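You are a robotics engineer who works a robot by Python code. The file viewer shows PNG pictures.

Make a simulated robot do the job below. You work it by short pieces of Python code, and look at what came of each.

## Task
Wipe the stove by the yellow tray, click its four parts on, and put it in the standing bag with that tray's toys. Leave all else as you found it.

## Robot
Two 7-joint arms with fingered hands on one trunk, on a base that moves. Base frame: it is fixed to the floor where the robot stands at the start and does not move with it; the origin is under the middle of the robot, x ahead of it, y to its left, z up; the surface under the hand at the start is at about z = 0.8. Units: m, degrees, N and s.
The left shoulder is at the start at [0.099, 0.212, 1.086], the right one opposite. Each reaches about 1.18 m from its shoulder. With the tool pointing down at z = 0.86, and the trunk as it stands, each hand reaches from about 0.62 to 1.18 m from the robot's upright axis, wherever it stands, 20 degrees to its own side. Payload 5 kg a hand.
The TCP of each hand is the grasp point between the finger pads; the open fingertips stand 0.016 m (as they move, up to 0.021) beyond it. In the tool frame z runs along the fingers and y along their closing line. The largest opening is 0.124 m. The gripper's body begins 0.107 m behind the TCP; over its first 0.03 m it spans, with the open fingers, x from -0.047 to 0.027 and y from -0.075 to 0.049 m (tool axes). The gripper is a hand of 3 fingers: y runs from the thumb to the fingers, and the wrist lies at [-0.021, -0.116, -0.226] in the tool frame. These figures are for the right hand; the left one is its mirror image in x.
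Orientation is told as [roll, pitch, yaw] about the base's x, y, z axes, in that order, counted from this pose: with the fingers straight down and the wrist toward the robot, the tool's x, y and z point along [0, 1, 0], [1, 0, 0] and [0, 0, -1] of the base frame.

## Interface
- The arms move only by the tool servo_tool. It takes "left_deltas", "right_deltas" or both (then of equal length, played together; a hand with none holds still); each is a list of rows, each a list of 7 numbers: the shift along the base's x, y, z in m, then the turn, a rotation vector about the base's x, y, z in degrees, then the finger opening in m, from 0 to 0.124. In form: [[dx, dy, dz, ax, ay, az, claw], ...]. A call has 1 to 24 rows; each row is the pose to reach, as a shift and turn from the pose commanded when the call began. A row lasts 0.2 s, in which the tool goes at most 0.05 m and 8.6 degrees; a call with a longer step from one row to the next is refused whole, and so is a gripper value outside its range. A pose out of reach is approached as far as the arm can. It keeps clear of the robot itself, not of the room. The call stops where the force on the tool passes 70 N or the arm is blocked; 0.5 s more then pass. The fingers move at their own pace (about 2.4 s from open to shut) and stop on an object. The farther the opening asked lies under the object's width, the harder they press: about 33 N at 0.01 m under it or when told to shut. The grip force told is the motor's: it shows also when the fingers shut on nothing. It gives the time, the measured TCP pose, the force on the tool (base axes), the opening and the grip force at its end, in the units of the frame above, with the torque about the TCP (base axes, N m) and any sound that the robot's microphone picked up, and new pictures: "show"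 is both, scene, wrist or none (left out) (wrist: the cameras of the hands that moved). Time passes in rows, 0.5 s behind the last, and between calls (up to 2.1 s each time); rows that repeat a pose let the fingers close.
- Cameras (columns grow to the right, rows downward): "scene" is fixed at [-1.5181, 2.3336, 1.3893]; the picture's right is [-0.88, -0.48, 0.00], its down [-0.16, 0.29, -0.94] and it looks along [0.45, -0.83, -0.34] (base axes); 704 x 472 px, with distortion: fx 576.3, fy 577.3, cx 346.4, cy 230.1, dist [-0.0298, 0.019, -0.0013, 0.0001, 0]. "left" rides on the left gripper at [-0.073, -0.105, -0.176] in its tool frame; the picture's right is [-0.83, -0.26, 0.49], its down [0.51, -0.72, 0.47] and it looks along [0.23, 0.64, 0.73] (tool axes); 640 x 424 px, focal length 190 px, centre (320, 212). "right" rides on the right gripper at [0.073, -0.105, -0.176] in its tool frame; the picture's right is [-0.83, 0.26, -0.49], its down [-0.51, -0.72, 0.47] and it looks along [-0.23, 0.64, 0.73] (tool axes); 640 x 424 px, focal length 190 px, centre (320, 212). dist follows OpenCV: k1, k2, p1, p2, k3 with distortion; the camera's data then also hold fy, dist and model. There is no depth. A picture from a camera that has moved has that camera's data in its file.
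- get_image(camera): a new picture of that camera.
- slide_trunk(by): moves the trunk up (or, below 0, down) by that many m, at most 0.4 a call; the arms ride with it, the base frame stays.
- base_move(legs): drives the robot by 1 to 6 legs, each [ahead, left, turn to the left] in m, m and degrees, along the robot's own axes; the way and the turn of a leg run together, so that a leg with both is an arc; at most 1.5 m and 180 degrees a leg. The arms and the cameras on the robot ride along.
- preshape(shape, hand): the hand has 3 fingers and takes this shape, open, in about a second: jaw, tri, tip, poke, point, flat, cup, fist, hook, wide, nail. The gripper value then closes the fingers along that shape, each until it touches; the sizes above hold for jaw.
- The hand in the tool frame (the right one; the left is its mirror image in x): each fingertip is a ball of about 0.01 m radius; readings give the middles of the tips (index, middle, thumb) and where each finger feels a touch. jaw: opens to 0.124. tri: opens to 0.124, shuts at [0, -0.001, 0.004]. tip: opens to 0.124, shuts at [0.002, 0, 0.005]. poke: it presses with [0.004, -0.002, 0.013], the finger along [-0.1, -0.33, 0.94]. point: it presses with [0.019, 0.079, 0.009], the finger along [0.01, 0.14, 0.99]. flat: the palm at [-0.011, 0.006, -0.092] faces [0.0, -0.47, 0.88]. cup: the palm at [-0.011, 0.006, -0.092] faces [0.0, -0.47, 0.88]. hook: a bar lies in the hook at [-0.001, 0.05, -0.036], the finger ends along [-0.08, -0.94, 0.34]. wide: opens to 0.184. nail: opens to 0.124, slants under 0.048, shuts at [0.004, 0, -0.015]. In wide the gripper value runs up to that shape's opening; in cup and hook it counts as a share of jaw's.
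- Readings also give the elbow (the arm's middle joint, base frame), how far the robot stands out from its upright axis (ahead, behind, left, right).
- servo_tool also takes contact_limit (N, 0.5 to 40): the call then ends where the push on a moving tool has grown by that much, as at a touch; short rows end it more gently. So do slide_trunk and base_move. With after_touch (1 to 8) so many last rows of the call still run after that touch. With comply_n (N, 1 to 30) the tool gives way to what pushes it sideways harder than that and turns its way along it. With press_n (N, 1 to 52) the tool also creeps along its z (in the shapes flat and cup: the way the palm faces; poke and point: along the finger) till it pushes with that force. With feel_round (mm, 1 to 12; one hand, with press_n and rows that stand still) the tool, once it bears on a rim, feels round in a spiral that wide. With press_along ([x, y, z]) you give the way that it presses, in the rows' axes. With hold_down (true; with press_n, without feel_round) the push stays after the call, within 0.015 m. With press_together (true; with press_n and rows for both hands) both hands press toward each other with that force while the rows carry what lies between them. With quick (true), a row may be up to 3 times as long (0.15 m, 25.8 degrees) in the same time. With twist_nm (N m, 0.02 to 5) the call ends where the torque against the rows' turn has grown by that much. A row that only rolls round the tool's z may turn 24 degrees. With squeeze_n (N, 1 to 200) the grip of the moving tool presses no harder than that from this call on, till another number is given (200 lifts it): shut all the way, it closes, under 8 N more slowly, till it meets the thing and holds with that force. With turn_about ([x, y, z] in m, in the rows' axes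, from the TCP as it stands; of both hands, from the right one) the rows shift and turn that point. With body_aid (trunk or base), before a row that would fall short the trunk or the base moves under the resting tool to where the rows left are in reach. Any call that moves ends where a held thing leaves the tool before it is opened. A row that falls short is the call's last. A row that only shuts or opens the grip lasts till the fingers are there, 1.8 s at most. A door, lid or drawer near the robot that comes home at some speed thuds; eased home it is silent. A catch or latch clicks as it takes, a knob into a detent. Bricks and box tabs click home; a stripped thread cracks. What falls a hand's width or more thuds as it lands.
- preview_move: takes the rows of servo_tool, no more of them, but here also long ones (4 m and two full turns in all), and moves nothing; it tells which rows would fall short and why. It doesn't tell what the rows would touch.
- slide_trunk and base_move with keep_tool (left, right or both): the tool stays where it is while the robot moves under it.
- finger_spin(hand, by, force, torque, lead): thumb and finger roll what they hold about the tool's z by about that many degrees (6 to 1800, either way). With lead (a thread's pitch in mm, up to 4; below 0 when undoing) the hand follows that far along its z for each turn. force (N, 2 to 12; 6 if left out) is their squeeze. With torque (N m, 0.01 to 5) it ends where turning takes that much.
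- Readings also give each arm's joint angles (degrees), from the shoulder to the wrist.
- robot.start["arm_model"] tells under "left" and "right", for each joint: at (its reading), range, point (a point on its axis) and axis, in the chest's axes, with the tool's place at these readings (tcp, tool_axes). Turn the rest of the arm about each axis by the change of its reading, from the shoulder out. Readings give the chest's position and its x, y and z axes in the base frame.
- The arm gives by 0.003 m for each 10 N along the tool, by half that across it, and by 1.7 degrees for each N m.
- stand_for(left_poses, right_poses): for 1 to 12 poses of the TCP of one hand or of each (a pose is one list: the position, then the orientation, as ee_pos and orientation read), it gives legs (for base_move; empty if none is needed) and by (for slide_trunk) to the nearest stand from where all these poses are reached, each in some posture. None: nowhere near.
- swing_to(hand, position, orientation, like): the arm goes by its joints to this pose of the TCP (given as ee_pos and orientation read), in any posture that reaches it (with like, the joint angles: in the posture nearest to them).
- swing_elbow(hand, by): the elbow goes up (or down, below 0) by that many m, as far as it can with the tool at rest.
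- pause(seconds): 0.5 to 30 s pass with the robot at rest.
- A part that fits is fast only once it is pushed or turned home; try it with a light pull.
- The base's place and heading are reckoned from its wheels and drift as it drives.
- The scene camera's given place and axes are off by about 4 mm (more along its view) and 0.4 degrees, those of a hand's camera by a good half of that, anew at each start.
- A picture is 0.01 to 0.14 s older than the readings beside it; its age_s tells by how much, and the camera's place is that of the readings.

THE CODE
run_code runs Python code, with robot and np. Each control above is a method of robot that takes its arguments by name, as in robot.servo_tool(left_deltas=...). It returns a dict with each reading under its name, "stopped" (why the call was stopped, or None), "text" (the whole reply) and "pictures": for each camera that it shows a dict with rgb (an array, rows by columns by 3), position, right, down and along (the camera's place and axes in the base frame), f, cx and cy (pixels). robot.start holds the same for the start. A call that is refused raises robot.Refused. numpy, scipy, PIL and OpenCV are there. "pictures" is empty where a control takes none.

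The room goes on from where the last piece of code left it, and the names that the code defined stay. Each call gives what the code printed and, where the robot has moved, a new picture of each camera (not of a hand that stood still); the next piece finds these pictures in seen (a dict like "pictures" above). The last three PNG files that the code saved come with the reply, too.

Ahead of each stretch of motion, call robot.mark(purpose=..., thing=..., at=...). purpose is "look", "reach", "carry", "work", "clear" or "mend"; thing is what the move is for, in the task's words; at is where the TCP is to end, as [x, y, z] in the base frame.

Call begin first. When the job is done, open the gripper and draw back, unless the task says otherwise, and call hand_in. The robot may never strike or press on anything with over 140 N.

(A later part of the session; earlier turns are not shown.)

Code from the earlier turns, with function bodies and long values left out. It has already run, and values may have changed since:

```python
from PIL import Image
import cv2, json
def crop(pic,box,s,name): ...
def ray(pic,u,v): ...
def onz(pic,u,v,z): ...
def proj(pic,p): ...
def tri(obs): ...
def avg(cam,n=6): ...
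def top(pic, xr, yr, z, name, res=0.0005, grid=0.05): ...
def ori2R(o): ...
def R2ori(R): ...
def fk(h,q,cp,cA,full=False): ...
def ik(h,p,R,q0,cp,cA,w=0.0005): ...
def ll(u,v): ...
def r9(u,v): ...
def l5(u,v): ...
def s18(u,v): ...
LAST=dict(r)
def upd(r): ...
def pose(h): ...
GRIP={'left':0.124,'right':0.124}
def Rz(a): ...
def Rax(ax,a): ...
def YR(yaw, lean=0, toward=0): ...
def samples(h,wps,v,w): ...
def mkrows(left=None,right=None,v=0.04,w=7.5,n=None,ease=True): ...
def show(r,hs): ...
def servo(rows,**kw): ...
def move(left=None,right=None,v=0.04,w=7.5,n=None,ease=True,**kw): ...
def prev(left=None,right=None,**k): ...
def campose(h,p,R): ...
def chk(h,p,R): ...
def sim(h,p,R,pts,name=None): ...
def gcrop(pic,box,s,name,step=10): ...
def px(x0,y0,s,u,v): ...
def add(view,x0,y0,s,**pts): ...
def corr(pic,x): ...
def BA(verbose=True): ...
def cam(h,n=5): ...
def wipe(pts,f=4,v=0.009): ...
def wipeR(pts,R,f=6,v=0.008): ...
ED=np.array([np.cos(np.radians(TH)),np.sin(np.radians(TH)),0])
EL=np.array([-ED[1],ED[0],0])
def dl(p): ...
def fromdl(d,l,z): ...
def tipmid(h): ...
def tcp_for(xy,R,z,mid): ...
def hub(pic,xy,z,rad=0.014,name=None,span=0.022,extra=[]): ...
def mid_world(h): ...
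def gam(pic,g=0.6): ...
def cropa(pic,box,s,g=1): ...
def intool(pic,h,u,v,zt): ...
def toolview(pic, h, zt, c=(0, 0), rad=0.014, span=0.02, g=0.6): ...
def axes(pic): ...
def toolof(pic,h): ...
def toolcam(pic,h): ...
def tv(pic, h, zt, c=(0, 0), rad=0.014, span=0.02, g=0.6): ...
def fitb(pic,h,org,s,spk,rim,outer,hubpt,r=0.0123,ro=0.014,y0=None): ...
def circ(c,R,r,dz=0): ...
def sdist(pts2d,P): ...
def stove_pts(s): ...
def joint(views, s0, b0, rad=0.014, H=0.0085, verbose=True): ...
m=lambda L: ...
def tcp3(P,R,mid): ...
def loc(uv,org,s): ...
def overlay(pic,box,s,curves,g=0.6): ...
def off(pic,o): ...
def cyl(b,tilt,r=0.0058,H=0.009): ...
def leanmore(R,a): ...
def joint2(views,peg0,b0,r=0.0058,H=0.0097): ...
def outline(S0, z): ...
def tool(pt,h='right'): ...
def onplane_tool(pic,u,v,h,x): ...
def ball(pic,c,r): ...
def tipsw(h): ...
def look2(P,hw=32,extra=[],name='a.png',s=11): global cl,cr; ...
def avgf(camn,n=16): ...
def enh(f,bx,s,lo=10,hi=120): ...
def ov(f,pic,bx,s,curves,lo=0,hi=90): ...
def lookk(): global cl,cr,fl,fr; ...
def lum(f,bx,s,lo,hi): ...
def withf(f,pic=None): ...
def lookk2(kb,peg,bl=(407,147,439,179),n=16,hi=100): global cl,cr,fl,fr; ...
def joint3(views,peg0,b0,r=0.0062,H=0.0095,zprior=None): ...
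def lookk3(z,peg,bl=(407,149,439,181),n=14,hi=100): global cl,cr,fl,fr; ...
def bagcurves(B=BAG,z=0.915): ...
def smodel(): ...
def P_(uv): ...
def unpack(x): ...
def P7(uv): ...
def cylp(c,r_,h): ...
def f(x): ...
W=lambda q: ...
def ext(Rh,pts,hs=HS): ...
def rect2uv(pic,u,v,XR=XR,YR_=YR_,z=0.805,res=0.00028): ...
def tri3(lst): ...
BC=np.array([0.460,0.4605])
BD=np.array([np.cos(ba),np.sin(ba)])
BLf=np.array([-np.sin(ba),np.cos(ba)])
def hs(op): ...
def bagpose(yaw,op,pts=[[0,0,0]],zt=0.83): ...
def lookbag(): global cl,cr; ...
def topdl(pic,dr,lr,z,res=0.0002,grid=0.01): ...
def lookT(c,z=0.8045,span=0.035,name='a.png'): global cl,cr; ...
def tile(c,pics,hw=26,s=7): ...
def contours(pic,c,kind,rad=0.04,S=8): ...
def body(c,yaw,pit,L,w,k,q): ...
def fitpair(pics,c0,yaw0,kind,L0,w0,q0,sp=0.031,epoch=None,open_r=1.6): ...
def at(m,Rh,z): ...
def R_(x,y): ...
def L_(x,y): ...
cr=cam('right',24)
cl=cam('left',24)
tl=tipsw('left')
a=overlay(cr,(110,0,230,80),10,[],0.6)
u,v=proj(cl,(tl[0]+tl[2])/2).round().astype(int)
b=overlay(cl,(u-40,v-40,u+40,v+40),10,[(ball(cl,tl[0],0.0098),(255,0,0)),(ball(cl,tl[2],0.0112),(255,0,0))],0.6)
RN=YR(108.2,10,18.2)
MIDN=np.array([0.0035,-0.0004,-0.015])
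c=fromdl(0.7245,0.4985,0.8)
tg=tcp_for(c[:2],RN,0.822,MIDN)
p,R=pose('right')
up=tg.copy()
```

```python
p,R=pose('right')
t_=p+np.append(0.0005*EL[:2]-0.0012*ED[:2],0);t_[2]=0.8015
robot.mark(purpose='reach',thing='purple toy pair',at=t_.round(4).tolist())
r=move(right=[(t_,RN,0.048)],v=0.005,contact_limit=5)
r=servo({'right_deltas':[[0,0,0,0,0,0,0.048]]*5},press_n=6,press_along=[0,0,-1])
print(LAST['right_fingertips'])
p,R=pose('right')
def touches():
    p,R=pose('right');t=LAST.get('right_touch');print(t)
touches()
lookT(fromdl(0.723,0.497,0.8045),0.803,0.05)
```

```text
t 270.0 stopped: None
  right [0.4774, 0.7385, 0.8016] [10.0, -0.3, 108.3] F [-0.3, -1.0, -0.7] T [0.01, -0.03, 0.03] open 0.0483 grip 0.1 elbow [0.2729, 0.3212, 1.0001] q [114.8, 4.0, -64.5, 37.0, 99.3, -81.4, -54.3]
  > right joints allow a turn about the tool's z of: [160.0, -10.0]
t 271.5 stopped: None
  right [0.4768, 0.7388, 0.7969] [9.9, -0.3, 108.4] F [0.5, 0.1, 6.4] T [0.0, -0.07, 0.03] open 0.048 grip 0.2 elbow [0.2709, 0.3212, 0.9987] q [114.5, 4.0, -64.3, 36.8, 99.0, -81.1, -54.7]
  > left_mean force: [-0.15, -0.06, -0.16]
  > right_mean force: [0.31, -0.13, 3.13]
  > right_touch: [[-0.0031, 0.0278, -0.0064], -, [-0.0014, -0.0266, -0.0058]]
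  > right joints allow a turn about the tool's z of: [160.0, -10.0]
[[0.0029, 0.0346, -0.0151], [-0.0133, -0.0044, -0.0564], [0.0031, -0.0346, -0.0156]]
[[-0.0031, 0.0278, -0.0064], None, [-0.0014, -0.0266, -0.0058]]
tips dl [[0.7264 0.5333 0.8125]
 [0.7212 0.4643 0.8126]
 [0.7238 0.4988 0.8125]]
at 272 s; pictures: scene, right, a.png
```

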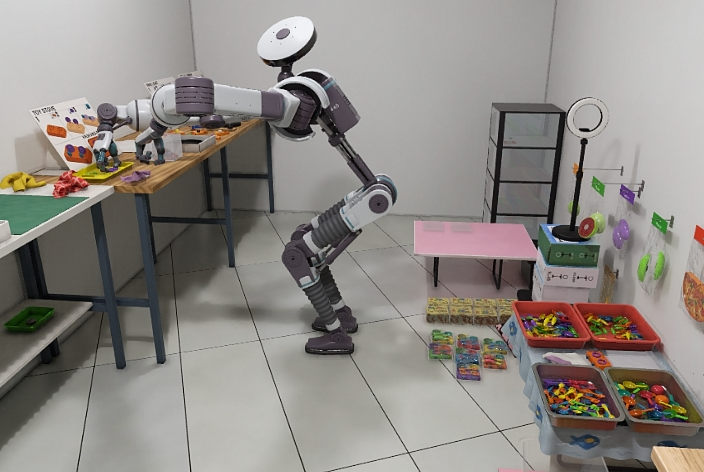

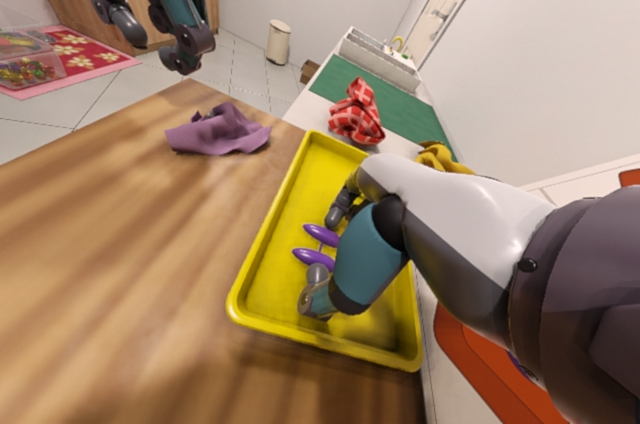

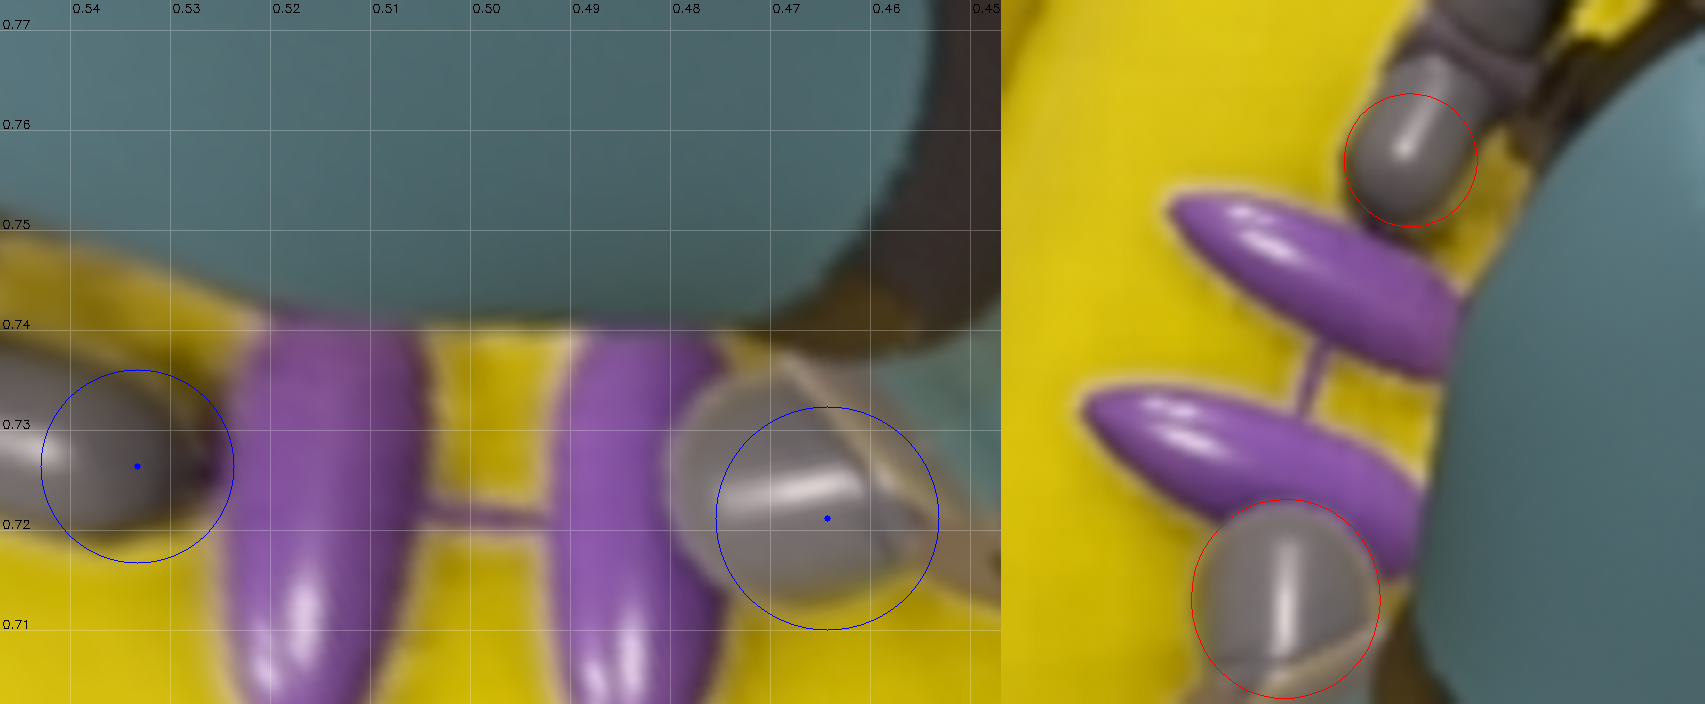

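```python
p,R=pose('right')
robot.mark(purpose='reach',thing='purple toy pair',at=p.round(4).tolist())
r=servo({'right_deltas':[[0,0,0,0,0,0,0.0]]*3},press_n=6,press_along=[0,0,-1],squeeze_n=7)
print(LAST['right_fingertips'])
lookT(fromdl(0.723,0.497,0.8045),0.803,0.05)
def sideview(name='b.png',half=34,s=14):
    global cl
    cl=cam('left',16);tw=tipsw('right')
    u,v=proj(cl,(tw[0]+tw[2])/2).round().astype(int);bx=(u-half,v-half,u+half,v+half)
    b=overlay(cl,bx,s,[],0.7);n=2*half*s
    Image.fromarray(cv2.warpAffine(b,cv2.getRotationMatrix2D((n/2,n/2),-41,1),(n,n))).save(name)
sideview()
```

```text
t 272.6 stopped: None
  right [0.477, 0.7393, 0.7971] [9.9, -0.2, 108.4] F [-0.2, -1.2, 4.6] T [-0.06, -0.04, 0.05] open 0.0411 grip 7.2 elbow [0.272, 0.3184, 0.9971] q [114.5, 3.9, -64.3, 36.7, 98.9, -81.1, -54.7]
  > left_mean force: [-0.11, 0.19, -0.11]
  > right_mean force: [-0.01, 0.02, 5.35]
  > right_touch: [[0.0024, 0.0241, -0.0114], -, [-0.0021, -0.024, -0.0056]]
  > right joints allow a turn about the tool's z of: [160.0, -10.0]
[[0.0047, 0.0294, -0.015], [-0.0125, -0.0054, -0.0625], [0.0036, -0.0306, -0.0166]]
tips dl [[0.7246 0.5286 0.8128]
 [0.7215 0.4687 0.814 ]
 [0.7231 0.4987 0.8134]]
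at 273 s; pictures: scene, right, a.png, b.png
```

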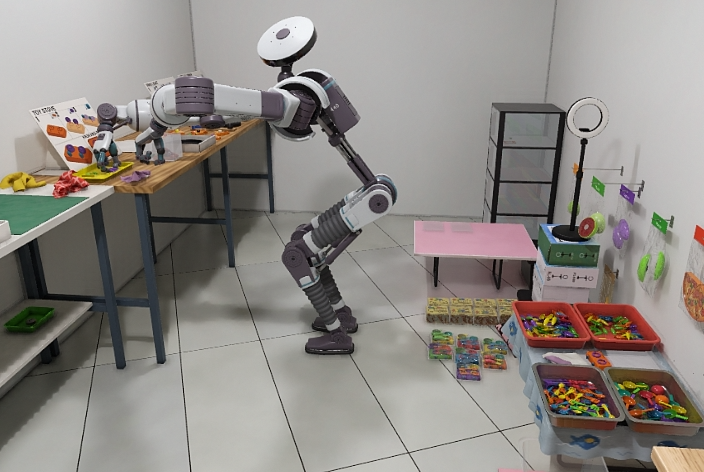

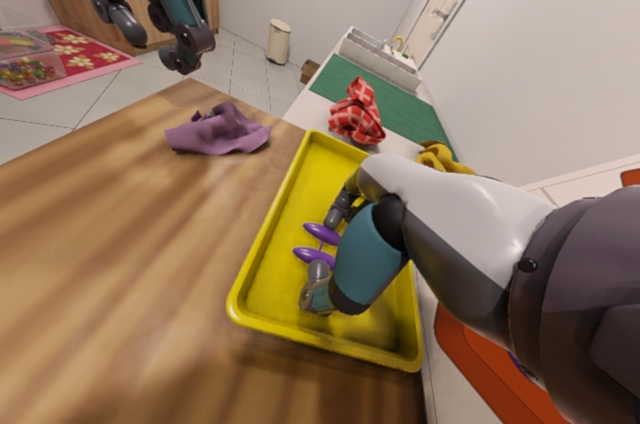

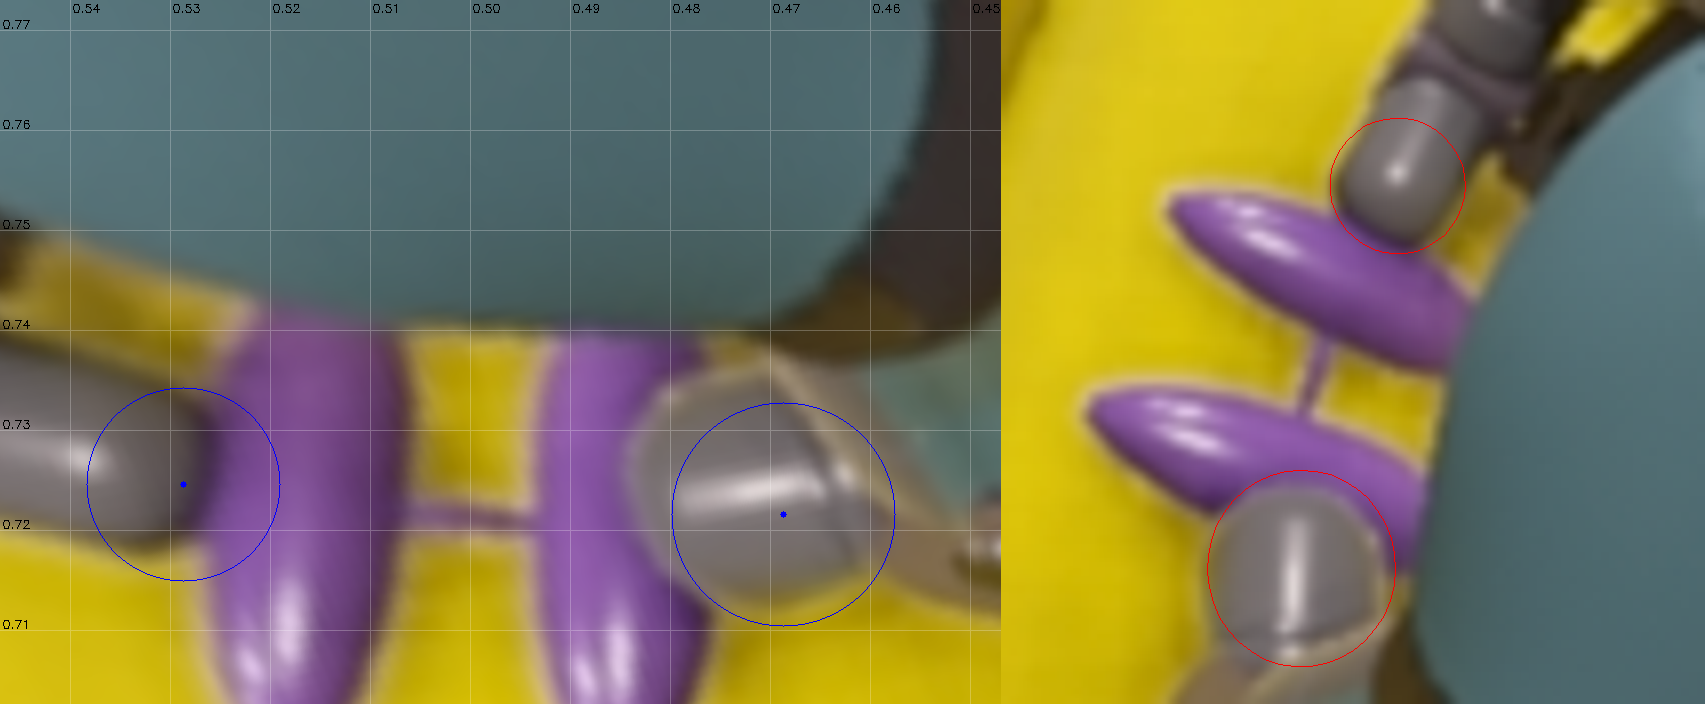

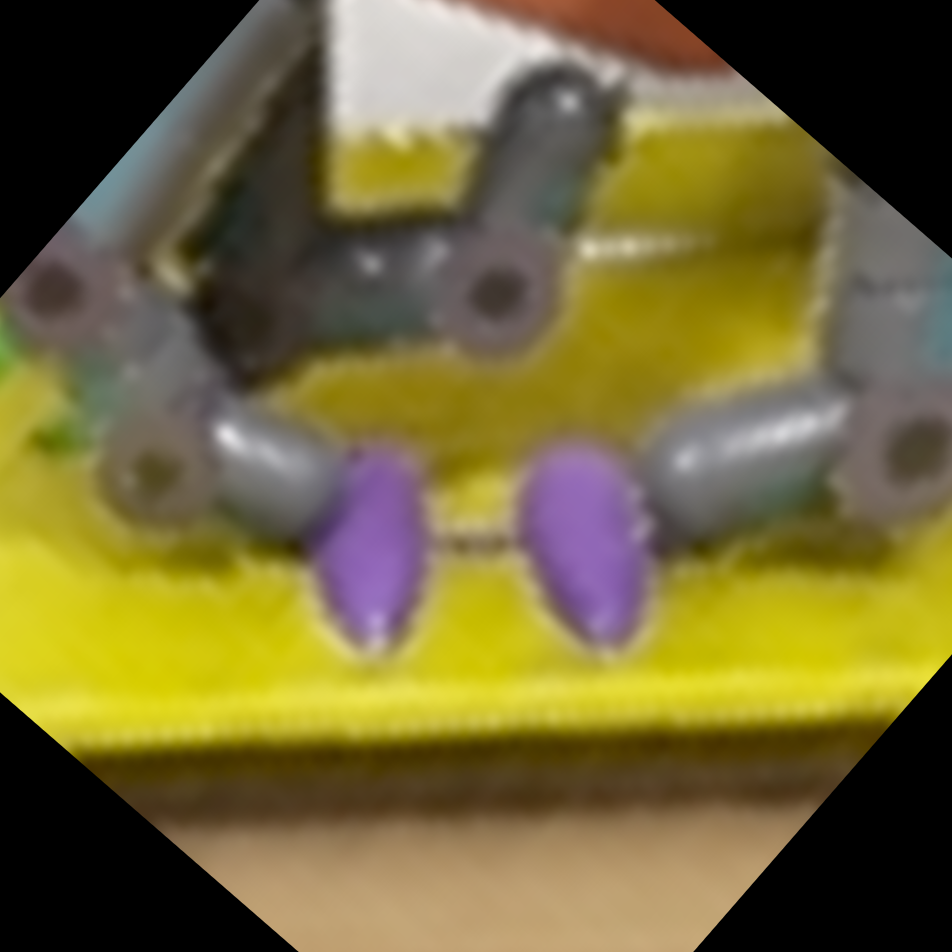

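```python
p,R=pose('right')
robot.mark(purpose='carry',thing='purple toy pair',at=(p+[0,0,0.016]).round(4).tolist())
r=servo({'right_deltas':[[0,0,z,0,0,0,0.0] for z in (0.002,0.005,0.010,0.016)]})
p,R=pose('right')
lookT(fromdl(0.723,0.497,0.8045),p[2]+0.005,0.05);sideview()
print(LAST['right_fingertips'])
```

```text
t 274.0 stopped: None
  right [0.4773, 0.7394, 0.8092] [10.0, -0.2, 108.4] F [-0.3, -0.1, -0.8] T [0.0, -0.03, 0.04] open 0.0399 grip 6.9 elbow [0.2735, 0.3204, 1.0041] q [115.1, 4.0, -63.9, 37.0, 98.8, -81.8, -54.0]
  > right_touch: [[0.0033, 0.0235, -0.0123], -, [-0.0034, -0.0232, -0.006]]
  > right joints allow a turn about the tool's z of: [160.0, -10.0]
tips dl [[0.7249 0.5286 0.8249]
 [0.7221 0.4688 0.8254]
 [0.7235 0.4987 0.8252]]
[[0.0047, 0.0294, -0.015], [-0.0124, -0.0029, -0.0712], [0.0033, -0.0305, -0.016]]
at 274 s; pictures: scene, right, a.png, b.png
```

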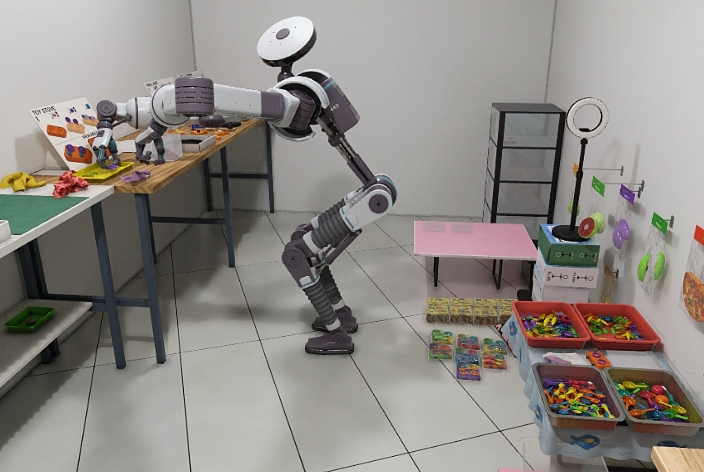

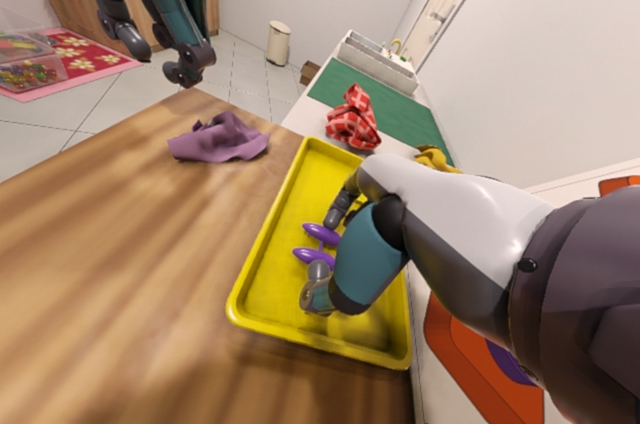

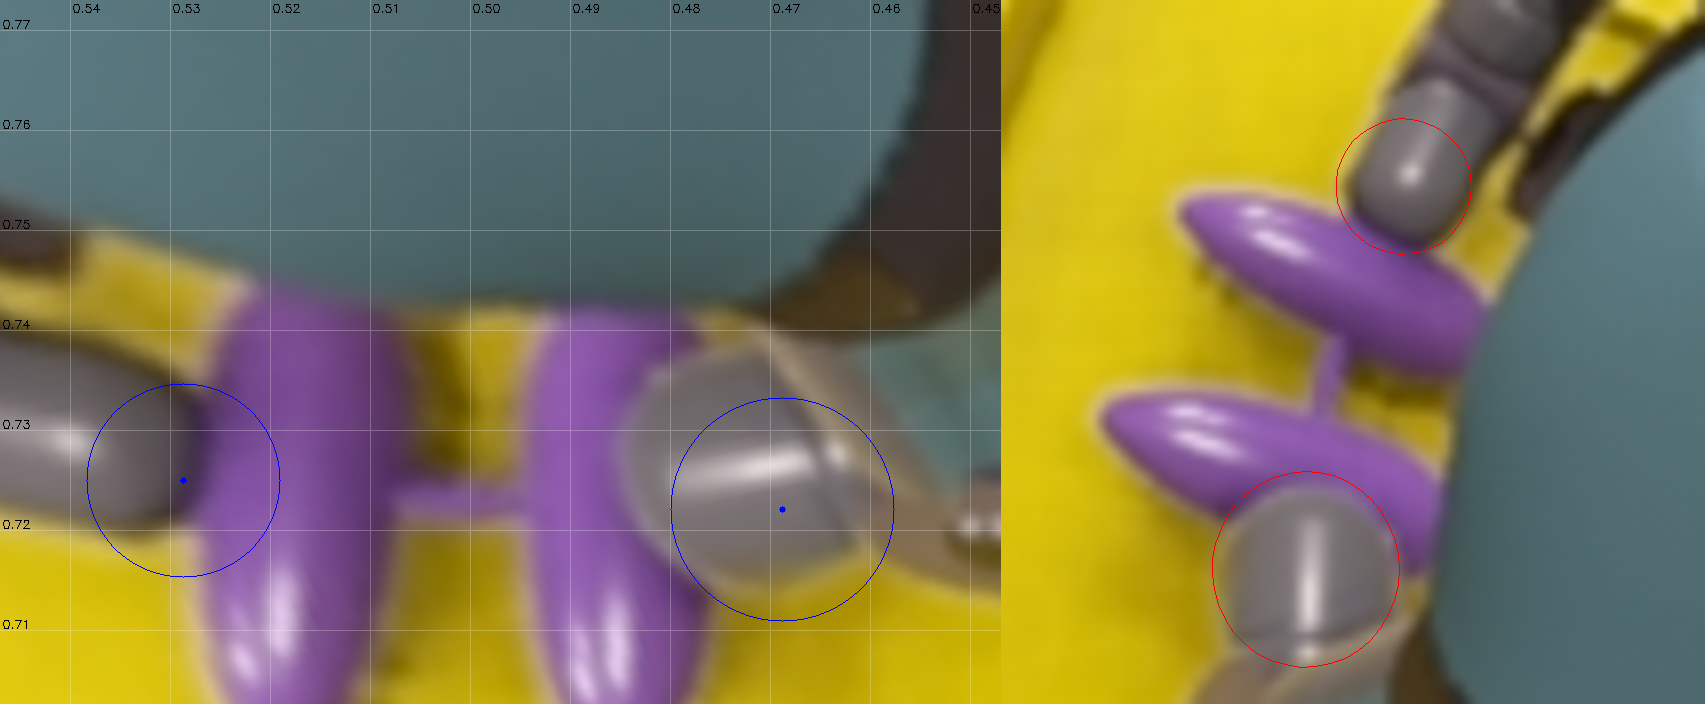

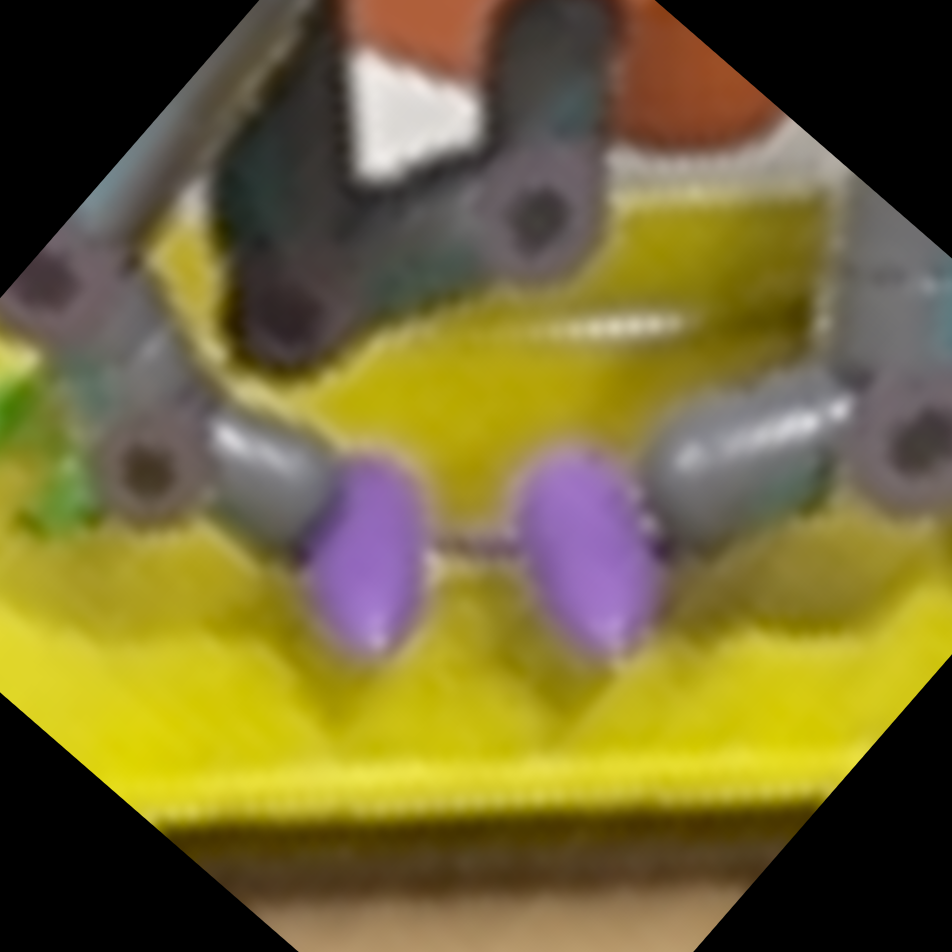

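```python
p,R=pose('right')
xyb=bagpose(47,0.046,[[0.028,0.025,0],[0.028,-0.025,0],[-0.022,0.025,0],[-0.022,-0.025,0]],0.855)
RB_=YR(47)
over=np.array([xyb[0],xyb[1],0.94])
robot.mark(purpose='carry',thing='purple toy pair',at=[round(xyb[0],4),round(xyb[1],4),0.86])
wps=[(p+[0,-0.004,0.035],YR(106,9,18),0),(np.array([0.472,0.665,0.915]),YR(88,6,18),0),(np.array([0.465,0.56,0.948]),YR(64,2,18),0),(over,RB_,0)]
rows=mkrows(None,wps,0.028,6,None,True);print(len(rows['right_deltas']))
print(robot.preview_move(**rows)['text'])
r=servo(rows)
lookbag()
```

```text
yaw 47 size [0.133 0.083] xy [0.4605 0.4568]
14
every row is in reach
right fingertips at the last pose, as now bent (base frame): [[0.477, 0.481, 0.956], [0.467, 0.446, 1.012], [0.436, 0.436, 0.957]]
t 277.1 stopped: stopped in row 14 (right hand): the held thing left the tool; the commanded pose is now the measured one
  right [0.4628, 0.4892, 0.9418] [0.4, 0.3, 52.3] F [0.4, -0.4, 1.1] T [-0.07, -0.01, 0.0] open 0.0284 grip 6.3 elbow [0.2876, -0.0234, 1.0388] q [117.6, 46.2, -67.1, 103.1, 72.1, -73.9, 25.8]
  > right joints allow a turn about the tool's z of: [170.0, -180.0]
  > stopped in row 14 (right hand): the held thing left the tool; the commanded pose is now the measured one
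at 278 s; pictures: scene, right, a.png, b.png
```

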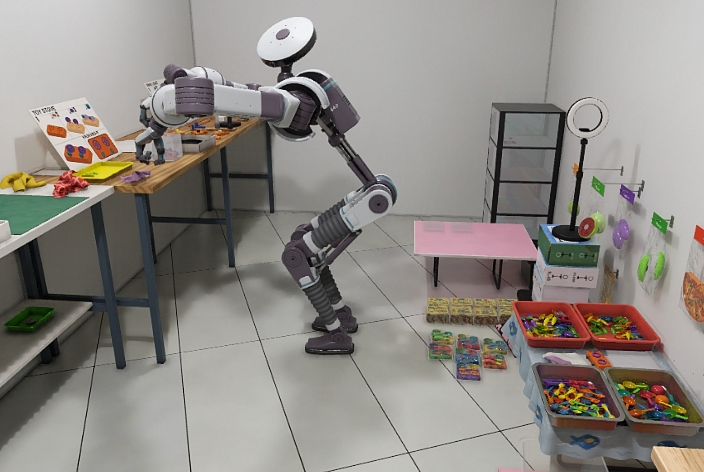

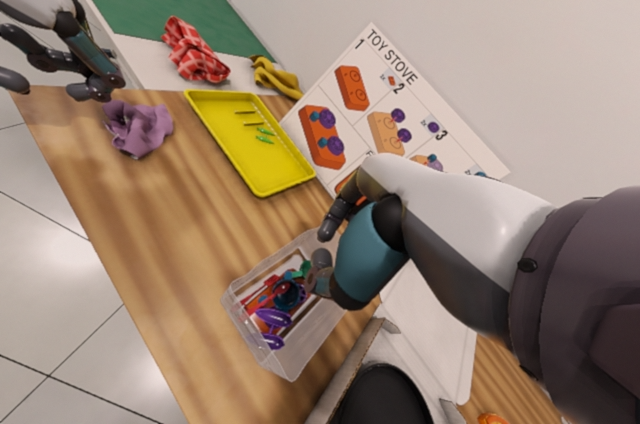

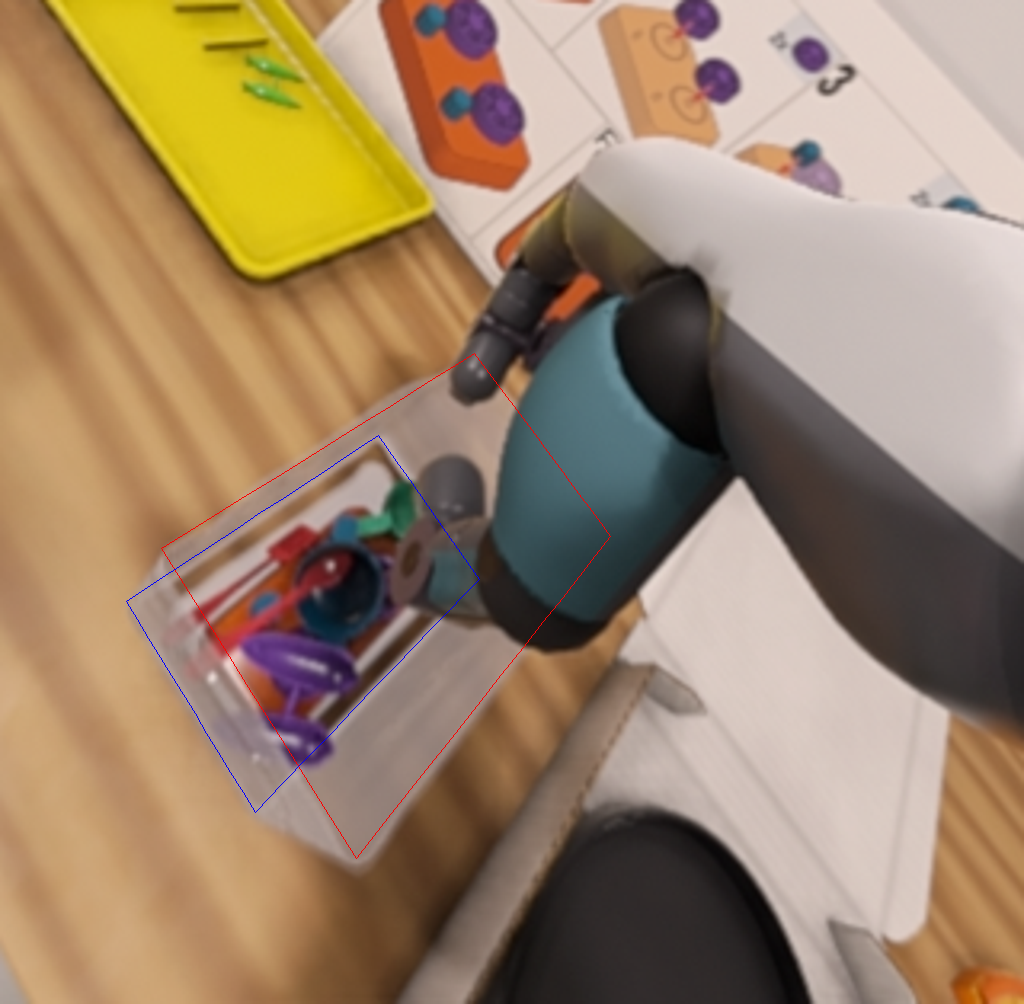

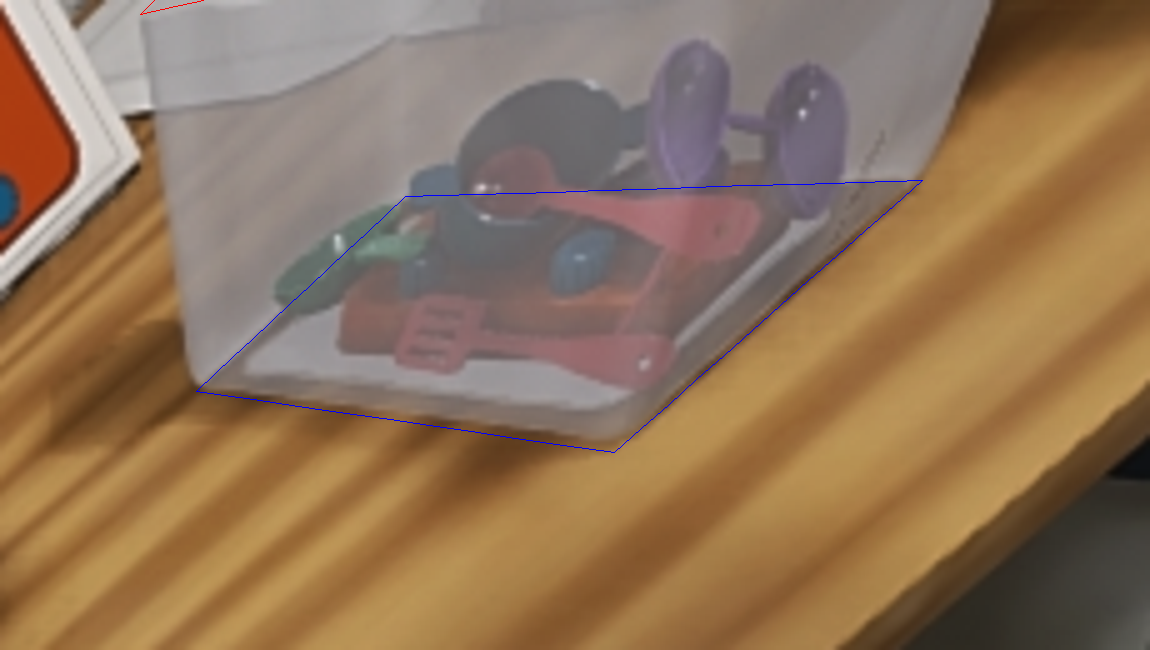

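```python
print(LAST['text'][:1500])
cr=cam('right',24);cl=cam('left',24)
for nm,a,b in [('eggA',(300,662),(690,115)),('eggB',(298,738),(806,140))]:
    p_,res=tri([(cr,180+a[0]/3.2-.5,110+a[1]/3.2-.5),(cl,370+b[0]/5-.5,b[1]/5-.5)]);print(nm,p_.round(4),'bag coords',np.round([(p_[:2]-BC[:2])@BD[:2],(p_[:2]-BC[:2])@BLf[:2]],4),res)
c=fromdl(0.775,0.60,0.805);ims=[]
for pic,half,sc in((cr,32,14),(cl,32,14)):
    u,v=proj(pic,c).round().astype(int);ims.append(overlay(pic,(u-half,v-half,u+half,v+half),sc,[],1.0))
Image.fromarray(np.hstack(ims)).save('a.png')
S=avg('scene',8);Image.fromarray(cropa(S,(0,90,280,210),6,0.8)).save('b.png')
```

```text
time_s: 277.1
left_ee_pos: [0.2142, 0.759, 0.8541]
left_orientation: [-0.2, 0.1, 8.2]
left_contact_force: [-0.7, 0.2, 0.2]
left_wrist_torque: [0.01, 0.03, 0.04]
left_opening: 0.0254
left_grasp_force: 0.0
left_shape: nail
left_fingertips: [[-0.0054, 0.0234, -0.0147], [0.0133, -0.0037, -0.0568], [-0.002, -0.023, -0.0178]]
left_joint angles: [-27.1, 118.1, 59.2, 125.9, 63.8, -53.9, 59.3]
left_elbow: [-0.2664, 0.9982, 1.176]
right_ee_pos: [0.4628, 0.4892, 0.9418]
right_orientation: [0.4, 0.3, 52.3]
right_contact_force: [0.4, -0.4, 1.1]
right_wrist_torque: [-0.07, -0.01, 0.0]
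right_opening: 0.0284
right_grasp_force: 6.3
right_shape: nail
right_fingertips: [[0.0049, 0.0218, -0.0157], [-0.0124, -0.0029, -0.0712], [0.003, -0.0229, -0.0181]]
right_joint angles: [117.6, 46.2, -67.1, 103.1, 72.1, -73.9, 25.8]
right_elbow: [0.2876, -0.0234, 1.0388]
right joints allow a turn about the tool's z of: [170.0, -180.0]
trunk travel left (down, up): [-0.268, 0.295]
robot x, y, heading: [-0.3409, 0.2944, 22.8]
stands out: [0.882, 0.297, 0.709, 0.624]
chest position: [-0.2592, 0.3285, 1.0895]
chest axes: [[0.7406, 0.3105, -0.596], [-0.3873, 0.922, -0.001], [0.5492, 0.2315, 0.803]]
stopped in row 14 (right hand): the held thing left the tool; the commanded pose is now the measured one
eggA [0.4272 0.4364 0.8413] bag coords [-0.0393 -0.0105] [array([-0.2,  0.3]), array([-0.4,  0.1])]
eggB [0.4263 0.4071 0.8181] bag coords [-0.0508 -0.0374] [array([-0.7,  1.4]), array([-1.8,  0.3])]
at 278 s; pictures: a.png, b.png
```

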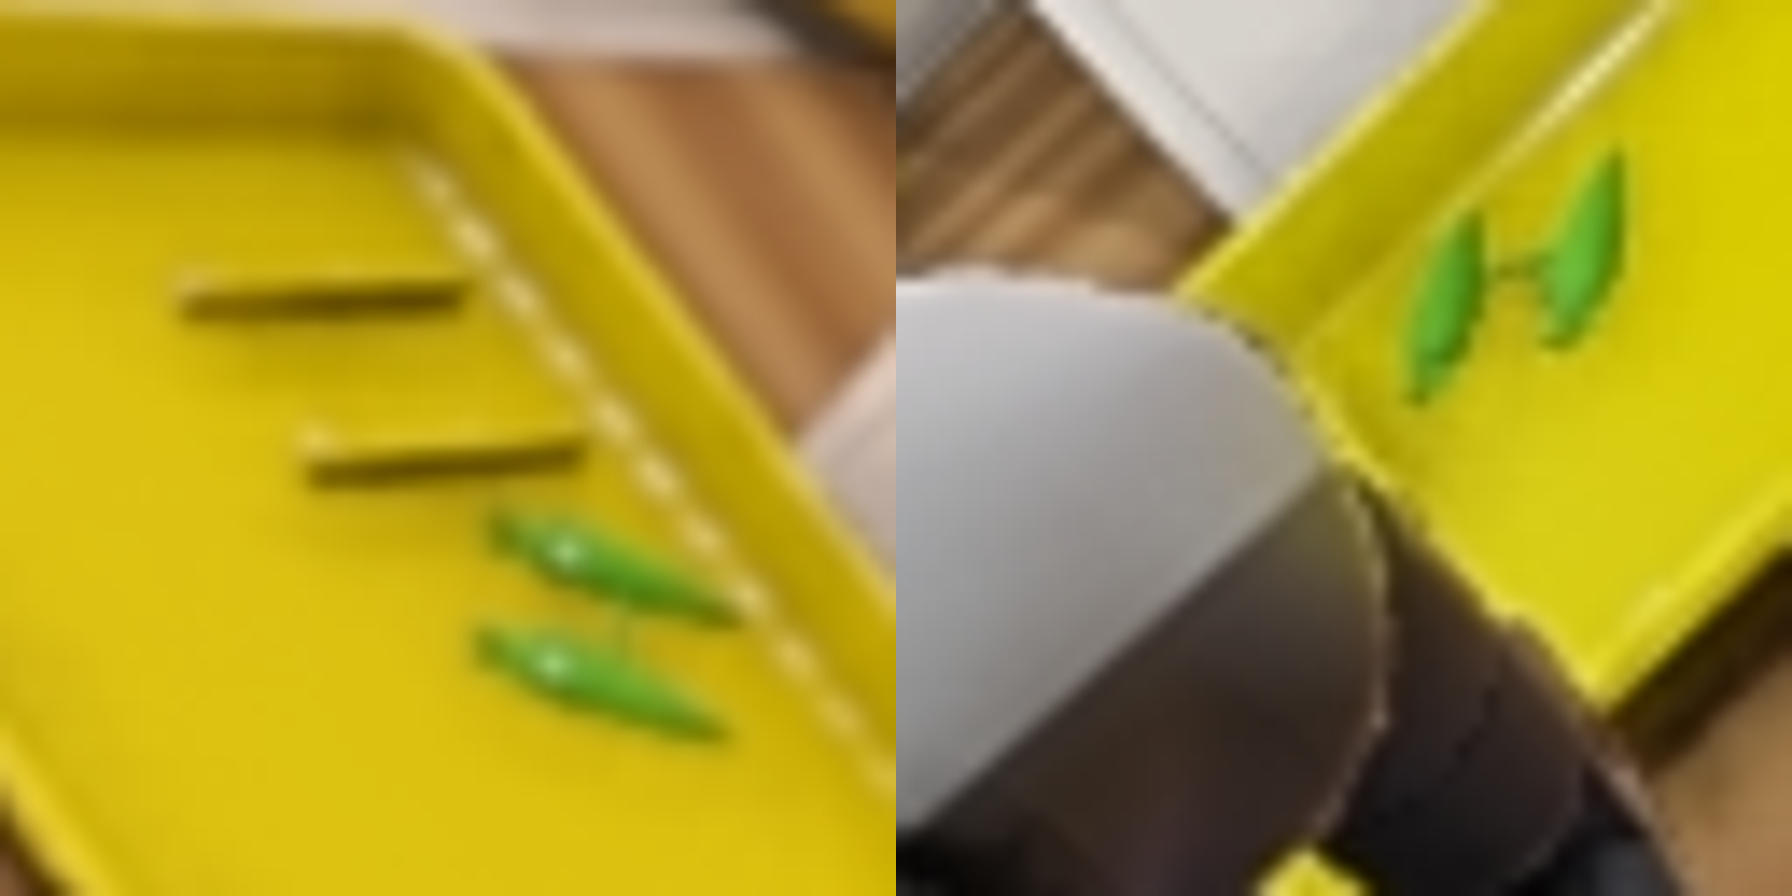

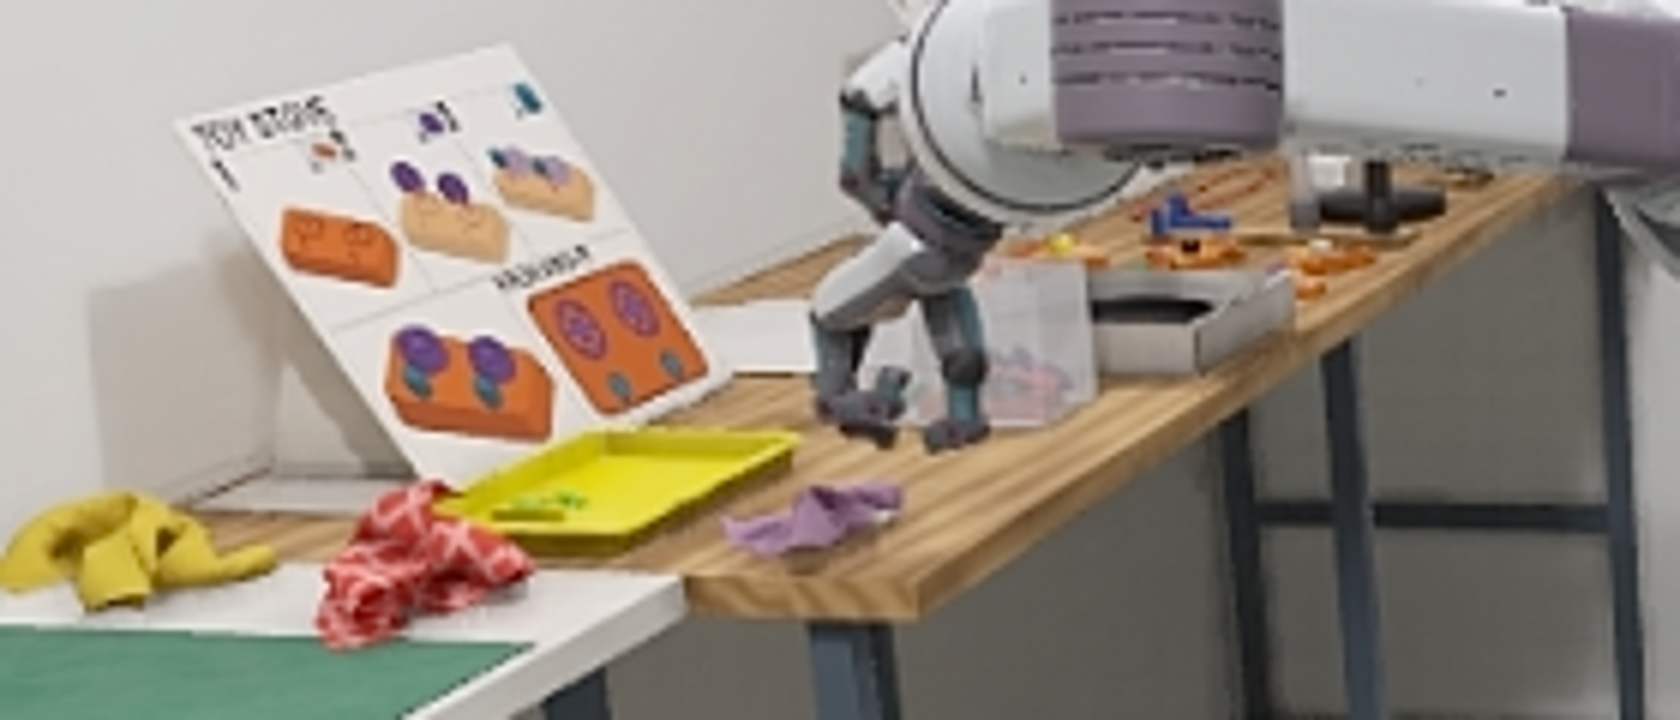

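```python
for uv_ in [(280,124),(305,161),(332,195)]:
    print('board foot',dl(onz(cr,*uv_,0.801)).round(3))
S=avg('scene',4)
p_,res=tri([(S,176/6-.5,90+120/6-.5),(cr,372,23)]);print('board top',dl(p_).round(3),res)
RCc=YR(-22,7,-112)
cS=np.array([0.5045,0.8165]);MIDC=np.array([0.0043,-0.0008,-0.016])
tc=tcp_for(cS,RCc,0.822,MIDC);print(tc);chk('right',tc,RCc);chk('right',tc-[0,0,0.026],RCc)
for c_,r_ in hs(0.010):
    w_=tc-[0,0,0.026]+RCc@np.array(c_);print(dl(w_).round(4),r_,'d max',round(dl(w_)[0]+r_,4))
Image.fromarray(topdl(gam(cr,1.0),(0.73,0.84),(0.51,0.66),0.803,res=0.00015)).save('a.png')
Image.fromarray(topdl(gam(cl,1.0),(0.73,0.84),(0.51,0.66),0.803,res=0.00015)).save('b.png')
```

```text
board foot [0.853 0.594 0.801]
board foot [0.842 0.466 0.801]
board foot [0.844 0.353 0.801]
board top [0.996 0.589 1.069] [array([0.4, 1.5]), array([ 2.1, -3. ])]
[0.50437339 0.81405107 0.822     ]
right q [123.  -4. -88.  50.  48. -90. 102.] err 0.0 0.0 elbow [0.246 0.39  1.05 ] wrist [0.379 0.812 1.043]
right q [121.  -5. -87.  50.  46. -89. 102.] err 0.0 0.0 elbow [0.244 0.391 1.032] wrist [0.379 0.812 1.017]
[0.7905 0.5518 0.8106] 0.0095 d max 0.8
[0.8033 0.537  0.8151] 0.011 d max 0.8143
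[0.8133 0.5243 0.8395] 0.012 d max 0.8253
[0.8064 0.5362 0.8922] 0.014 d max 0.8204
[0.7898 0.5179 0.8308] 0.012 d max 0.8018
[0.7761 0.5126 0.8825] 0.014 d max 0.7901
[0.7452 0.5893 0.8196] 0.011 d max 0.7562
[0.7375 0.5887 0.8506] 0.013 d max 0.7505
[0.7423 0.578  0.8853] 0.023 d max 0.7653
at 278 s; pictures: a.png, b.png
```

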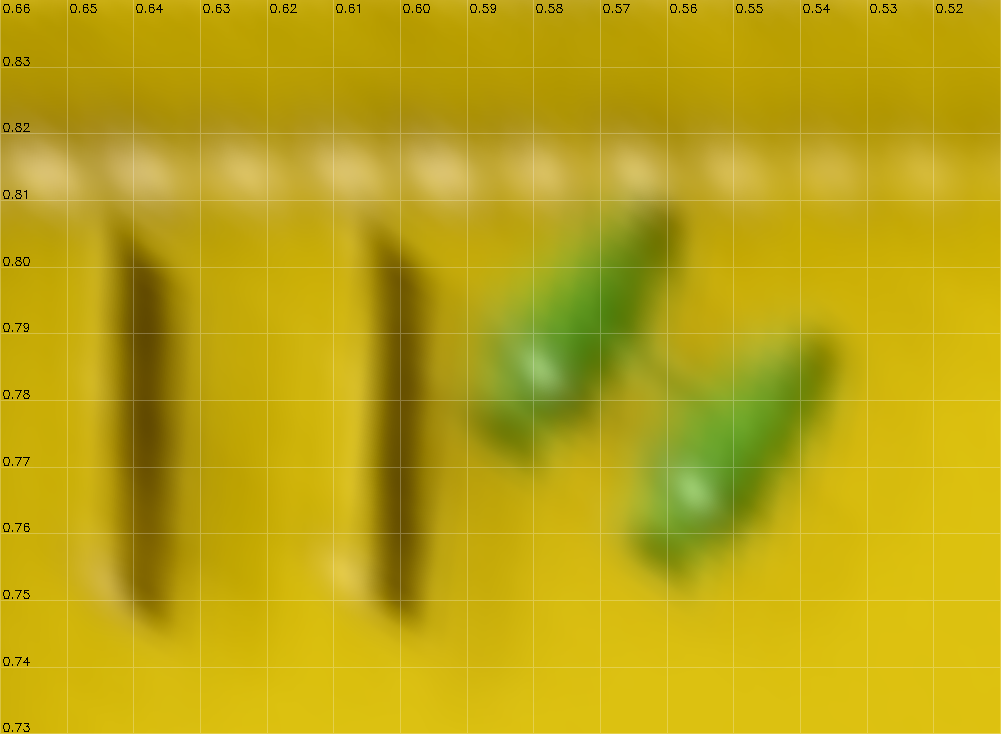

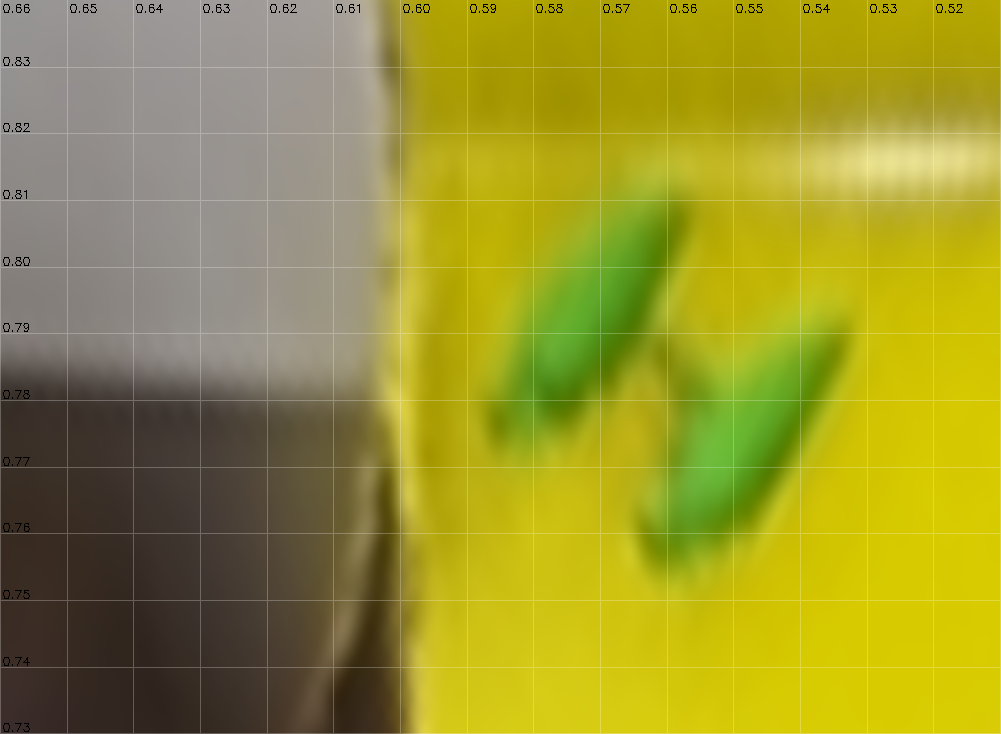

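```python
p,R=pose('right')
tc=tcp_for(cS+0.001*ED[:2],RCc,0.820,MIDC)
robot.mark(purpose='reach',thing='green toy pair',at=tc.round(4).tolist())
wps=[(np.array([0.474,0.60,0.938]),YR(28,2,-112),0.012),(np.array([0.495,0.75,0.885]),YR(-6,5,-112),0.012),(tc+[0,-0.006,0.02],YR(-20,7,-112),0.010),(tc,RCc,0.010)]
rows=mkrows(None,wps,0.036,7,None,True);print(len(rows['right_deltas']))
t=robot.preview_move(**rows)['text'];print(t)
if t.startswith('every row'):
    r=servo(rows)
    print(LAST['right_fingertips'])
    lookT(fromdl(0.781,0.560,0.8045),0.804,0.04);sideview()
```

```text
12
every row is in reach
right fingertips at the last pose, as now bent (base frame): [[0.513, 0.814, 0.835], [0.493, 0.798, 0.876], [0.491, 0.82, 0.837]]
t 281.1 stopped: None
  right [0.5033, 0.8134, 0.8188] [7.1, 0.0, -22.1] F [-0.6, -0.2, 0.5] T [0.02, -0.03, 0.02] open 0.0108 grip 0.0 elbow [0.2424, 0.391, 1.0265] q [119.4, -4.9, -81.4, 49.6, 41.1, -91.6, 99.6]
  > right joints allow a turn about the tool's z of: [30.0, -140.0]
[[0.0052, 0.0152, -0.0136], [-0.0117, -0.0046, -0.057], [0.0023, -0.0154, -0.0169]]
tips dl [[0.7905 0.5493 0.8329]
 [0.7664 0.5685 0.8359]
 [0.7785 0.5589 0.8344]]
at 281 s; pictures: scene, right, a.png, b.png
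```

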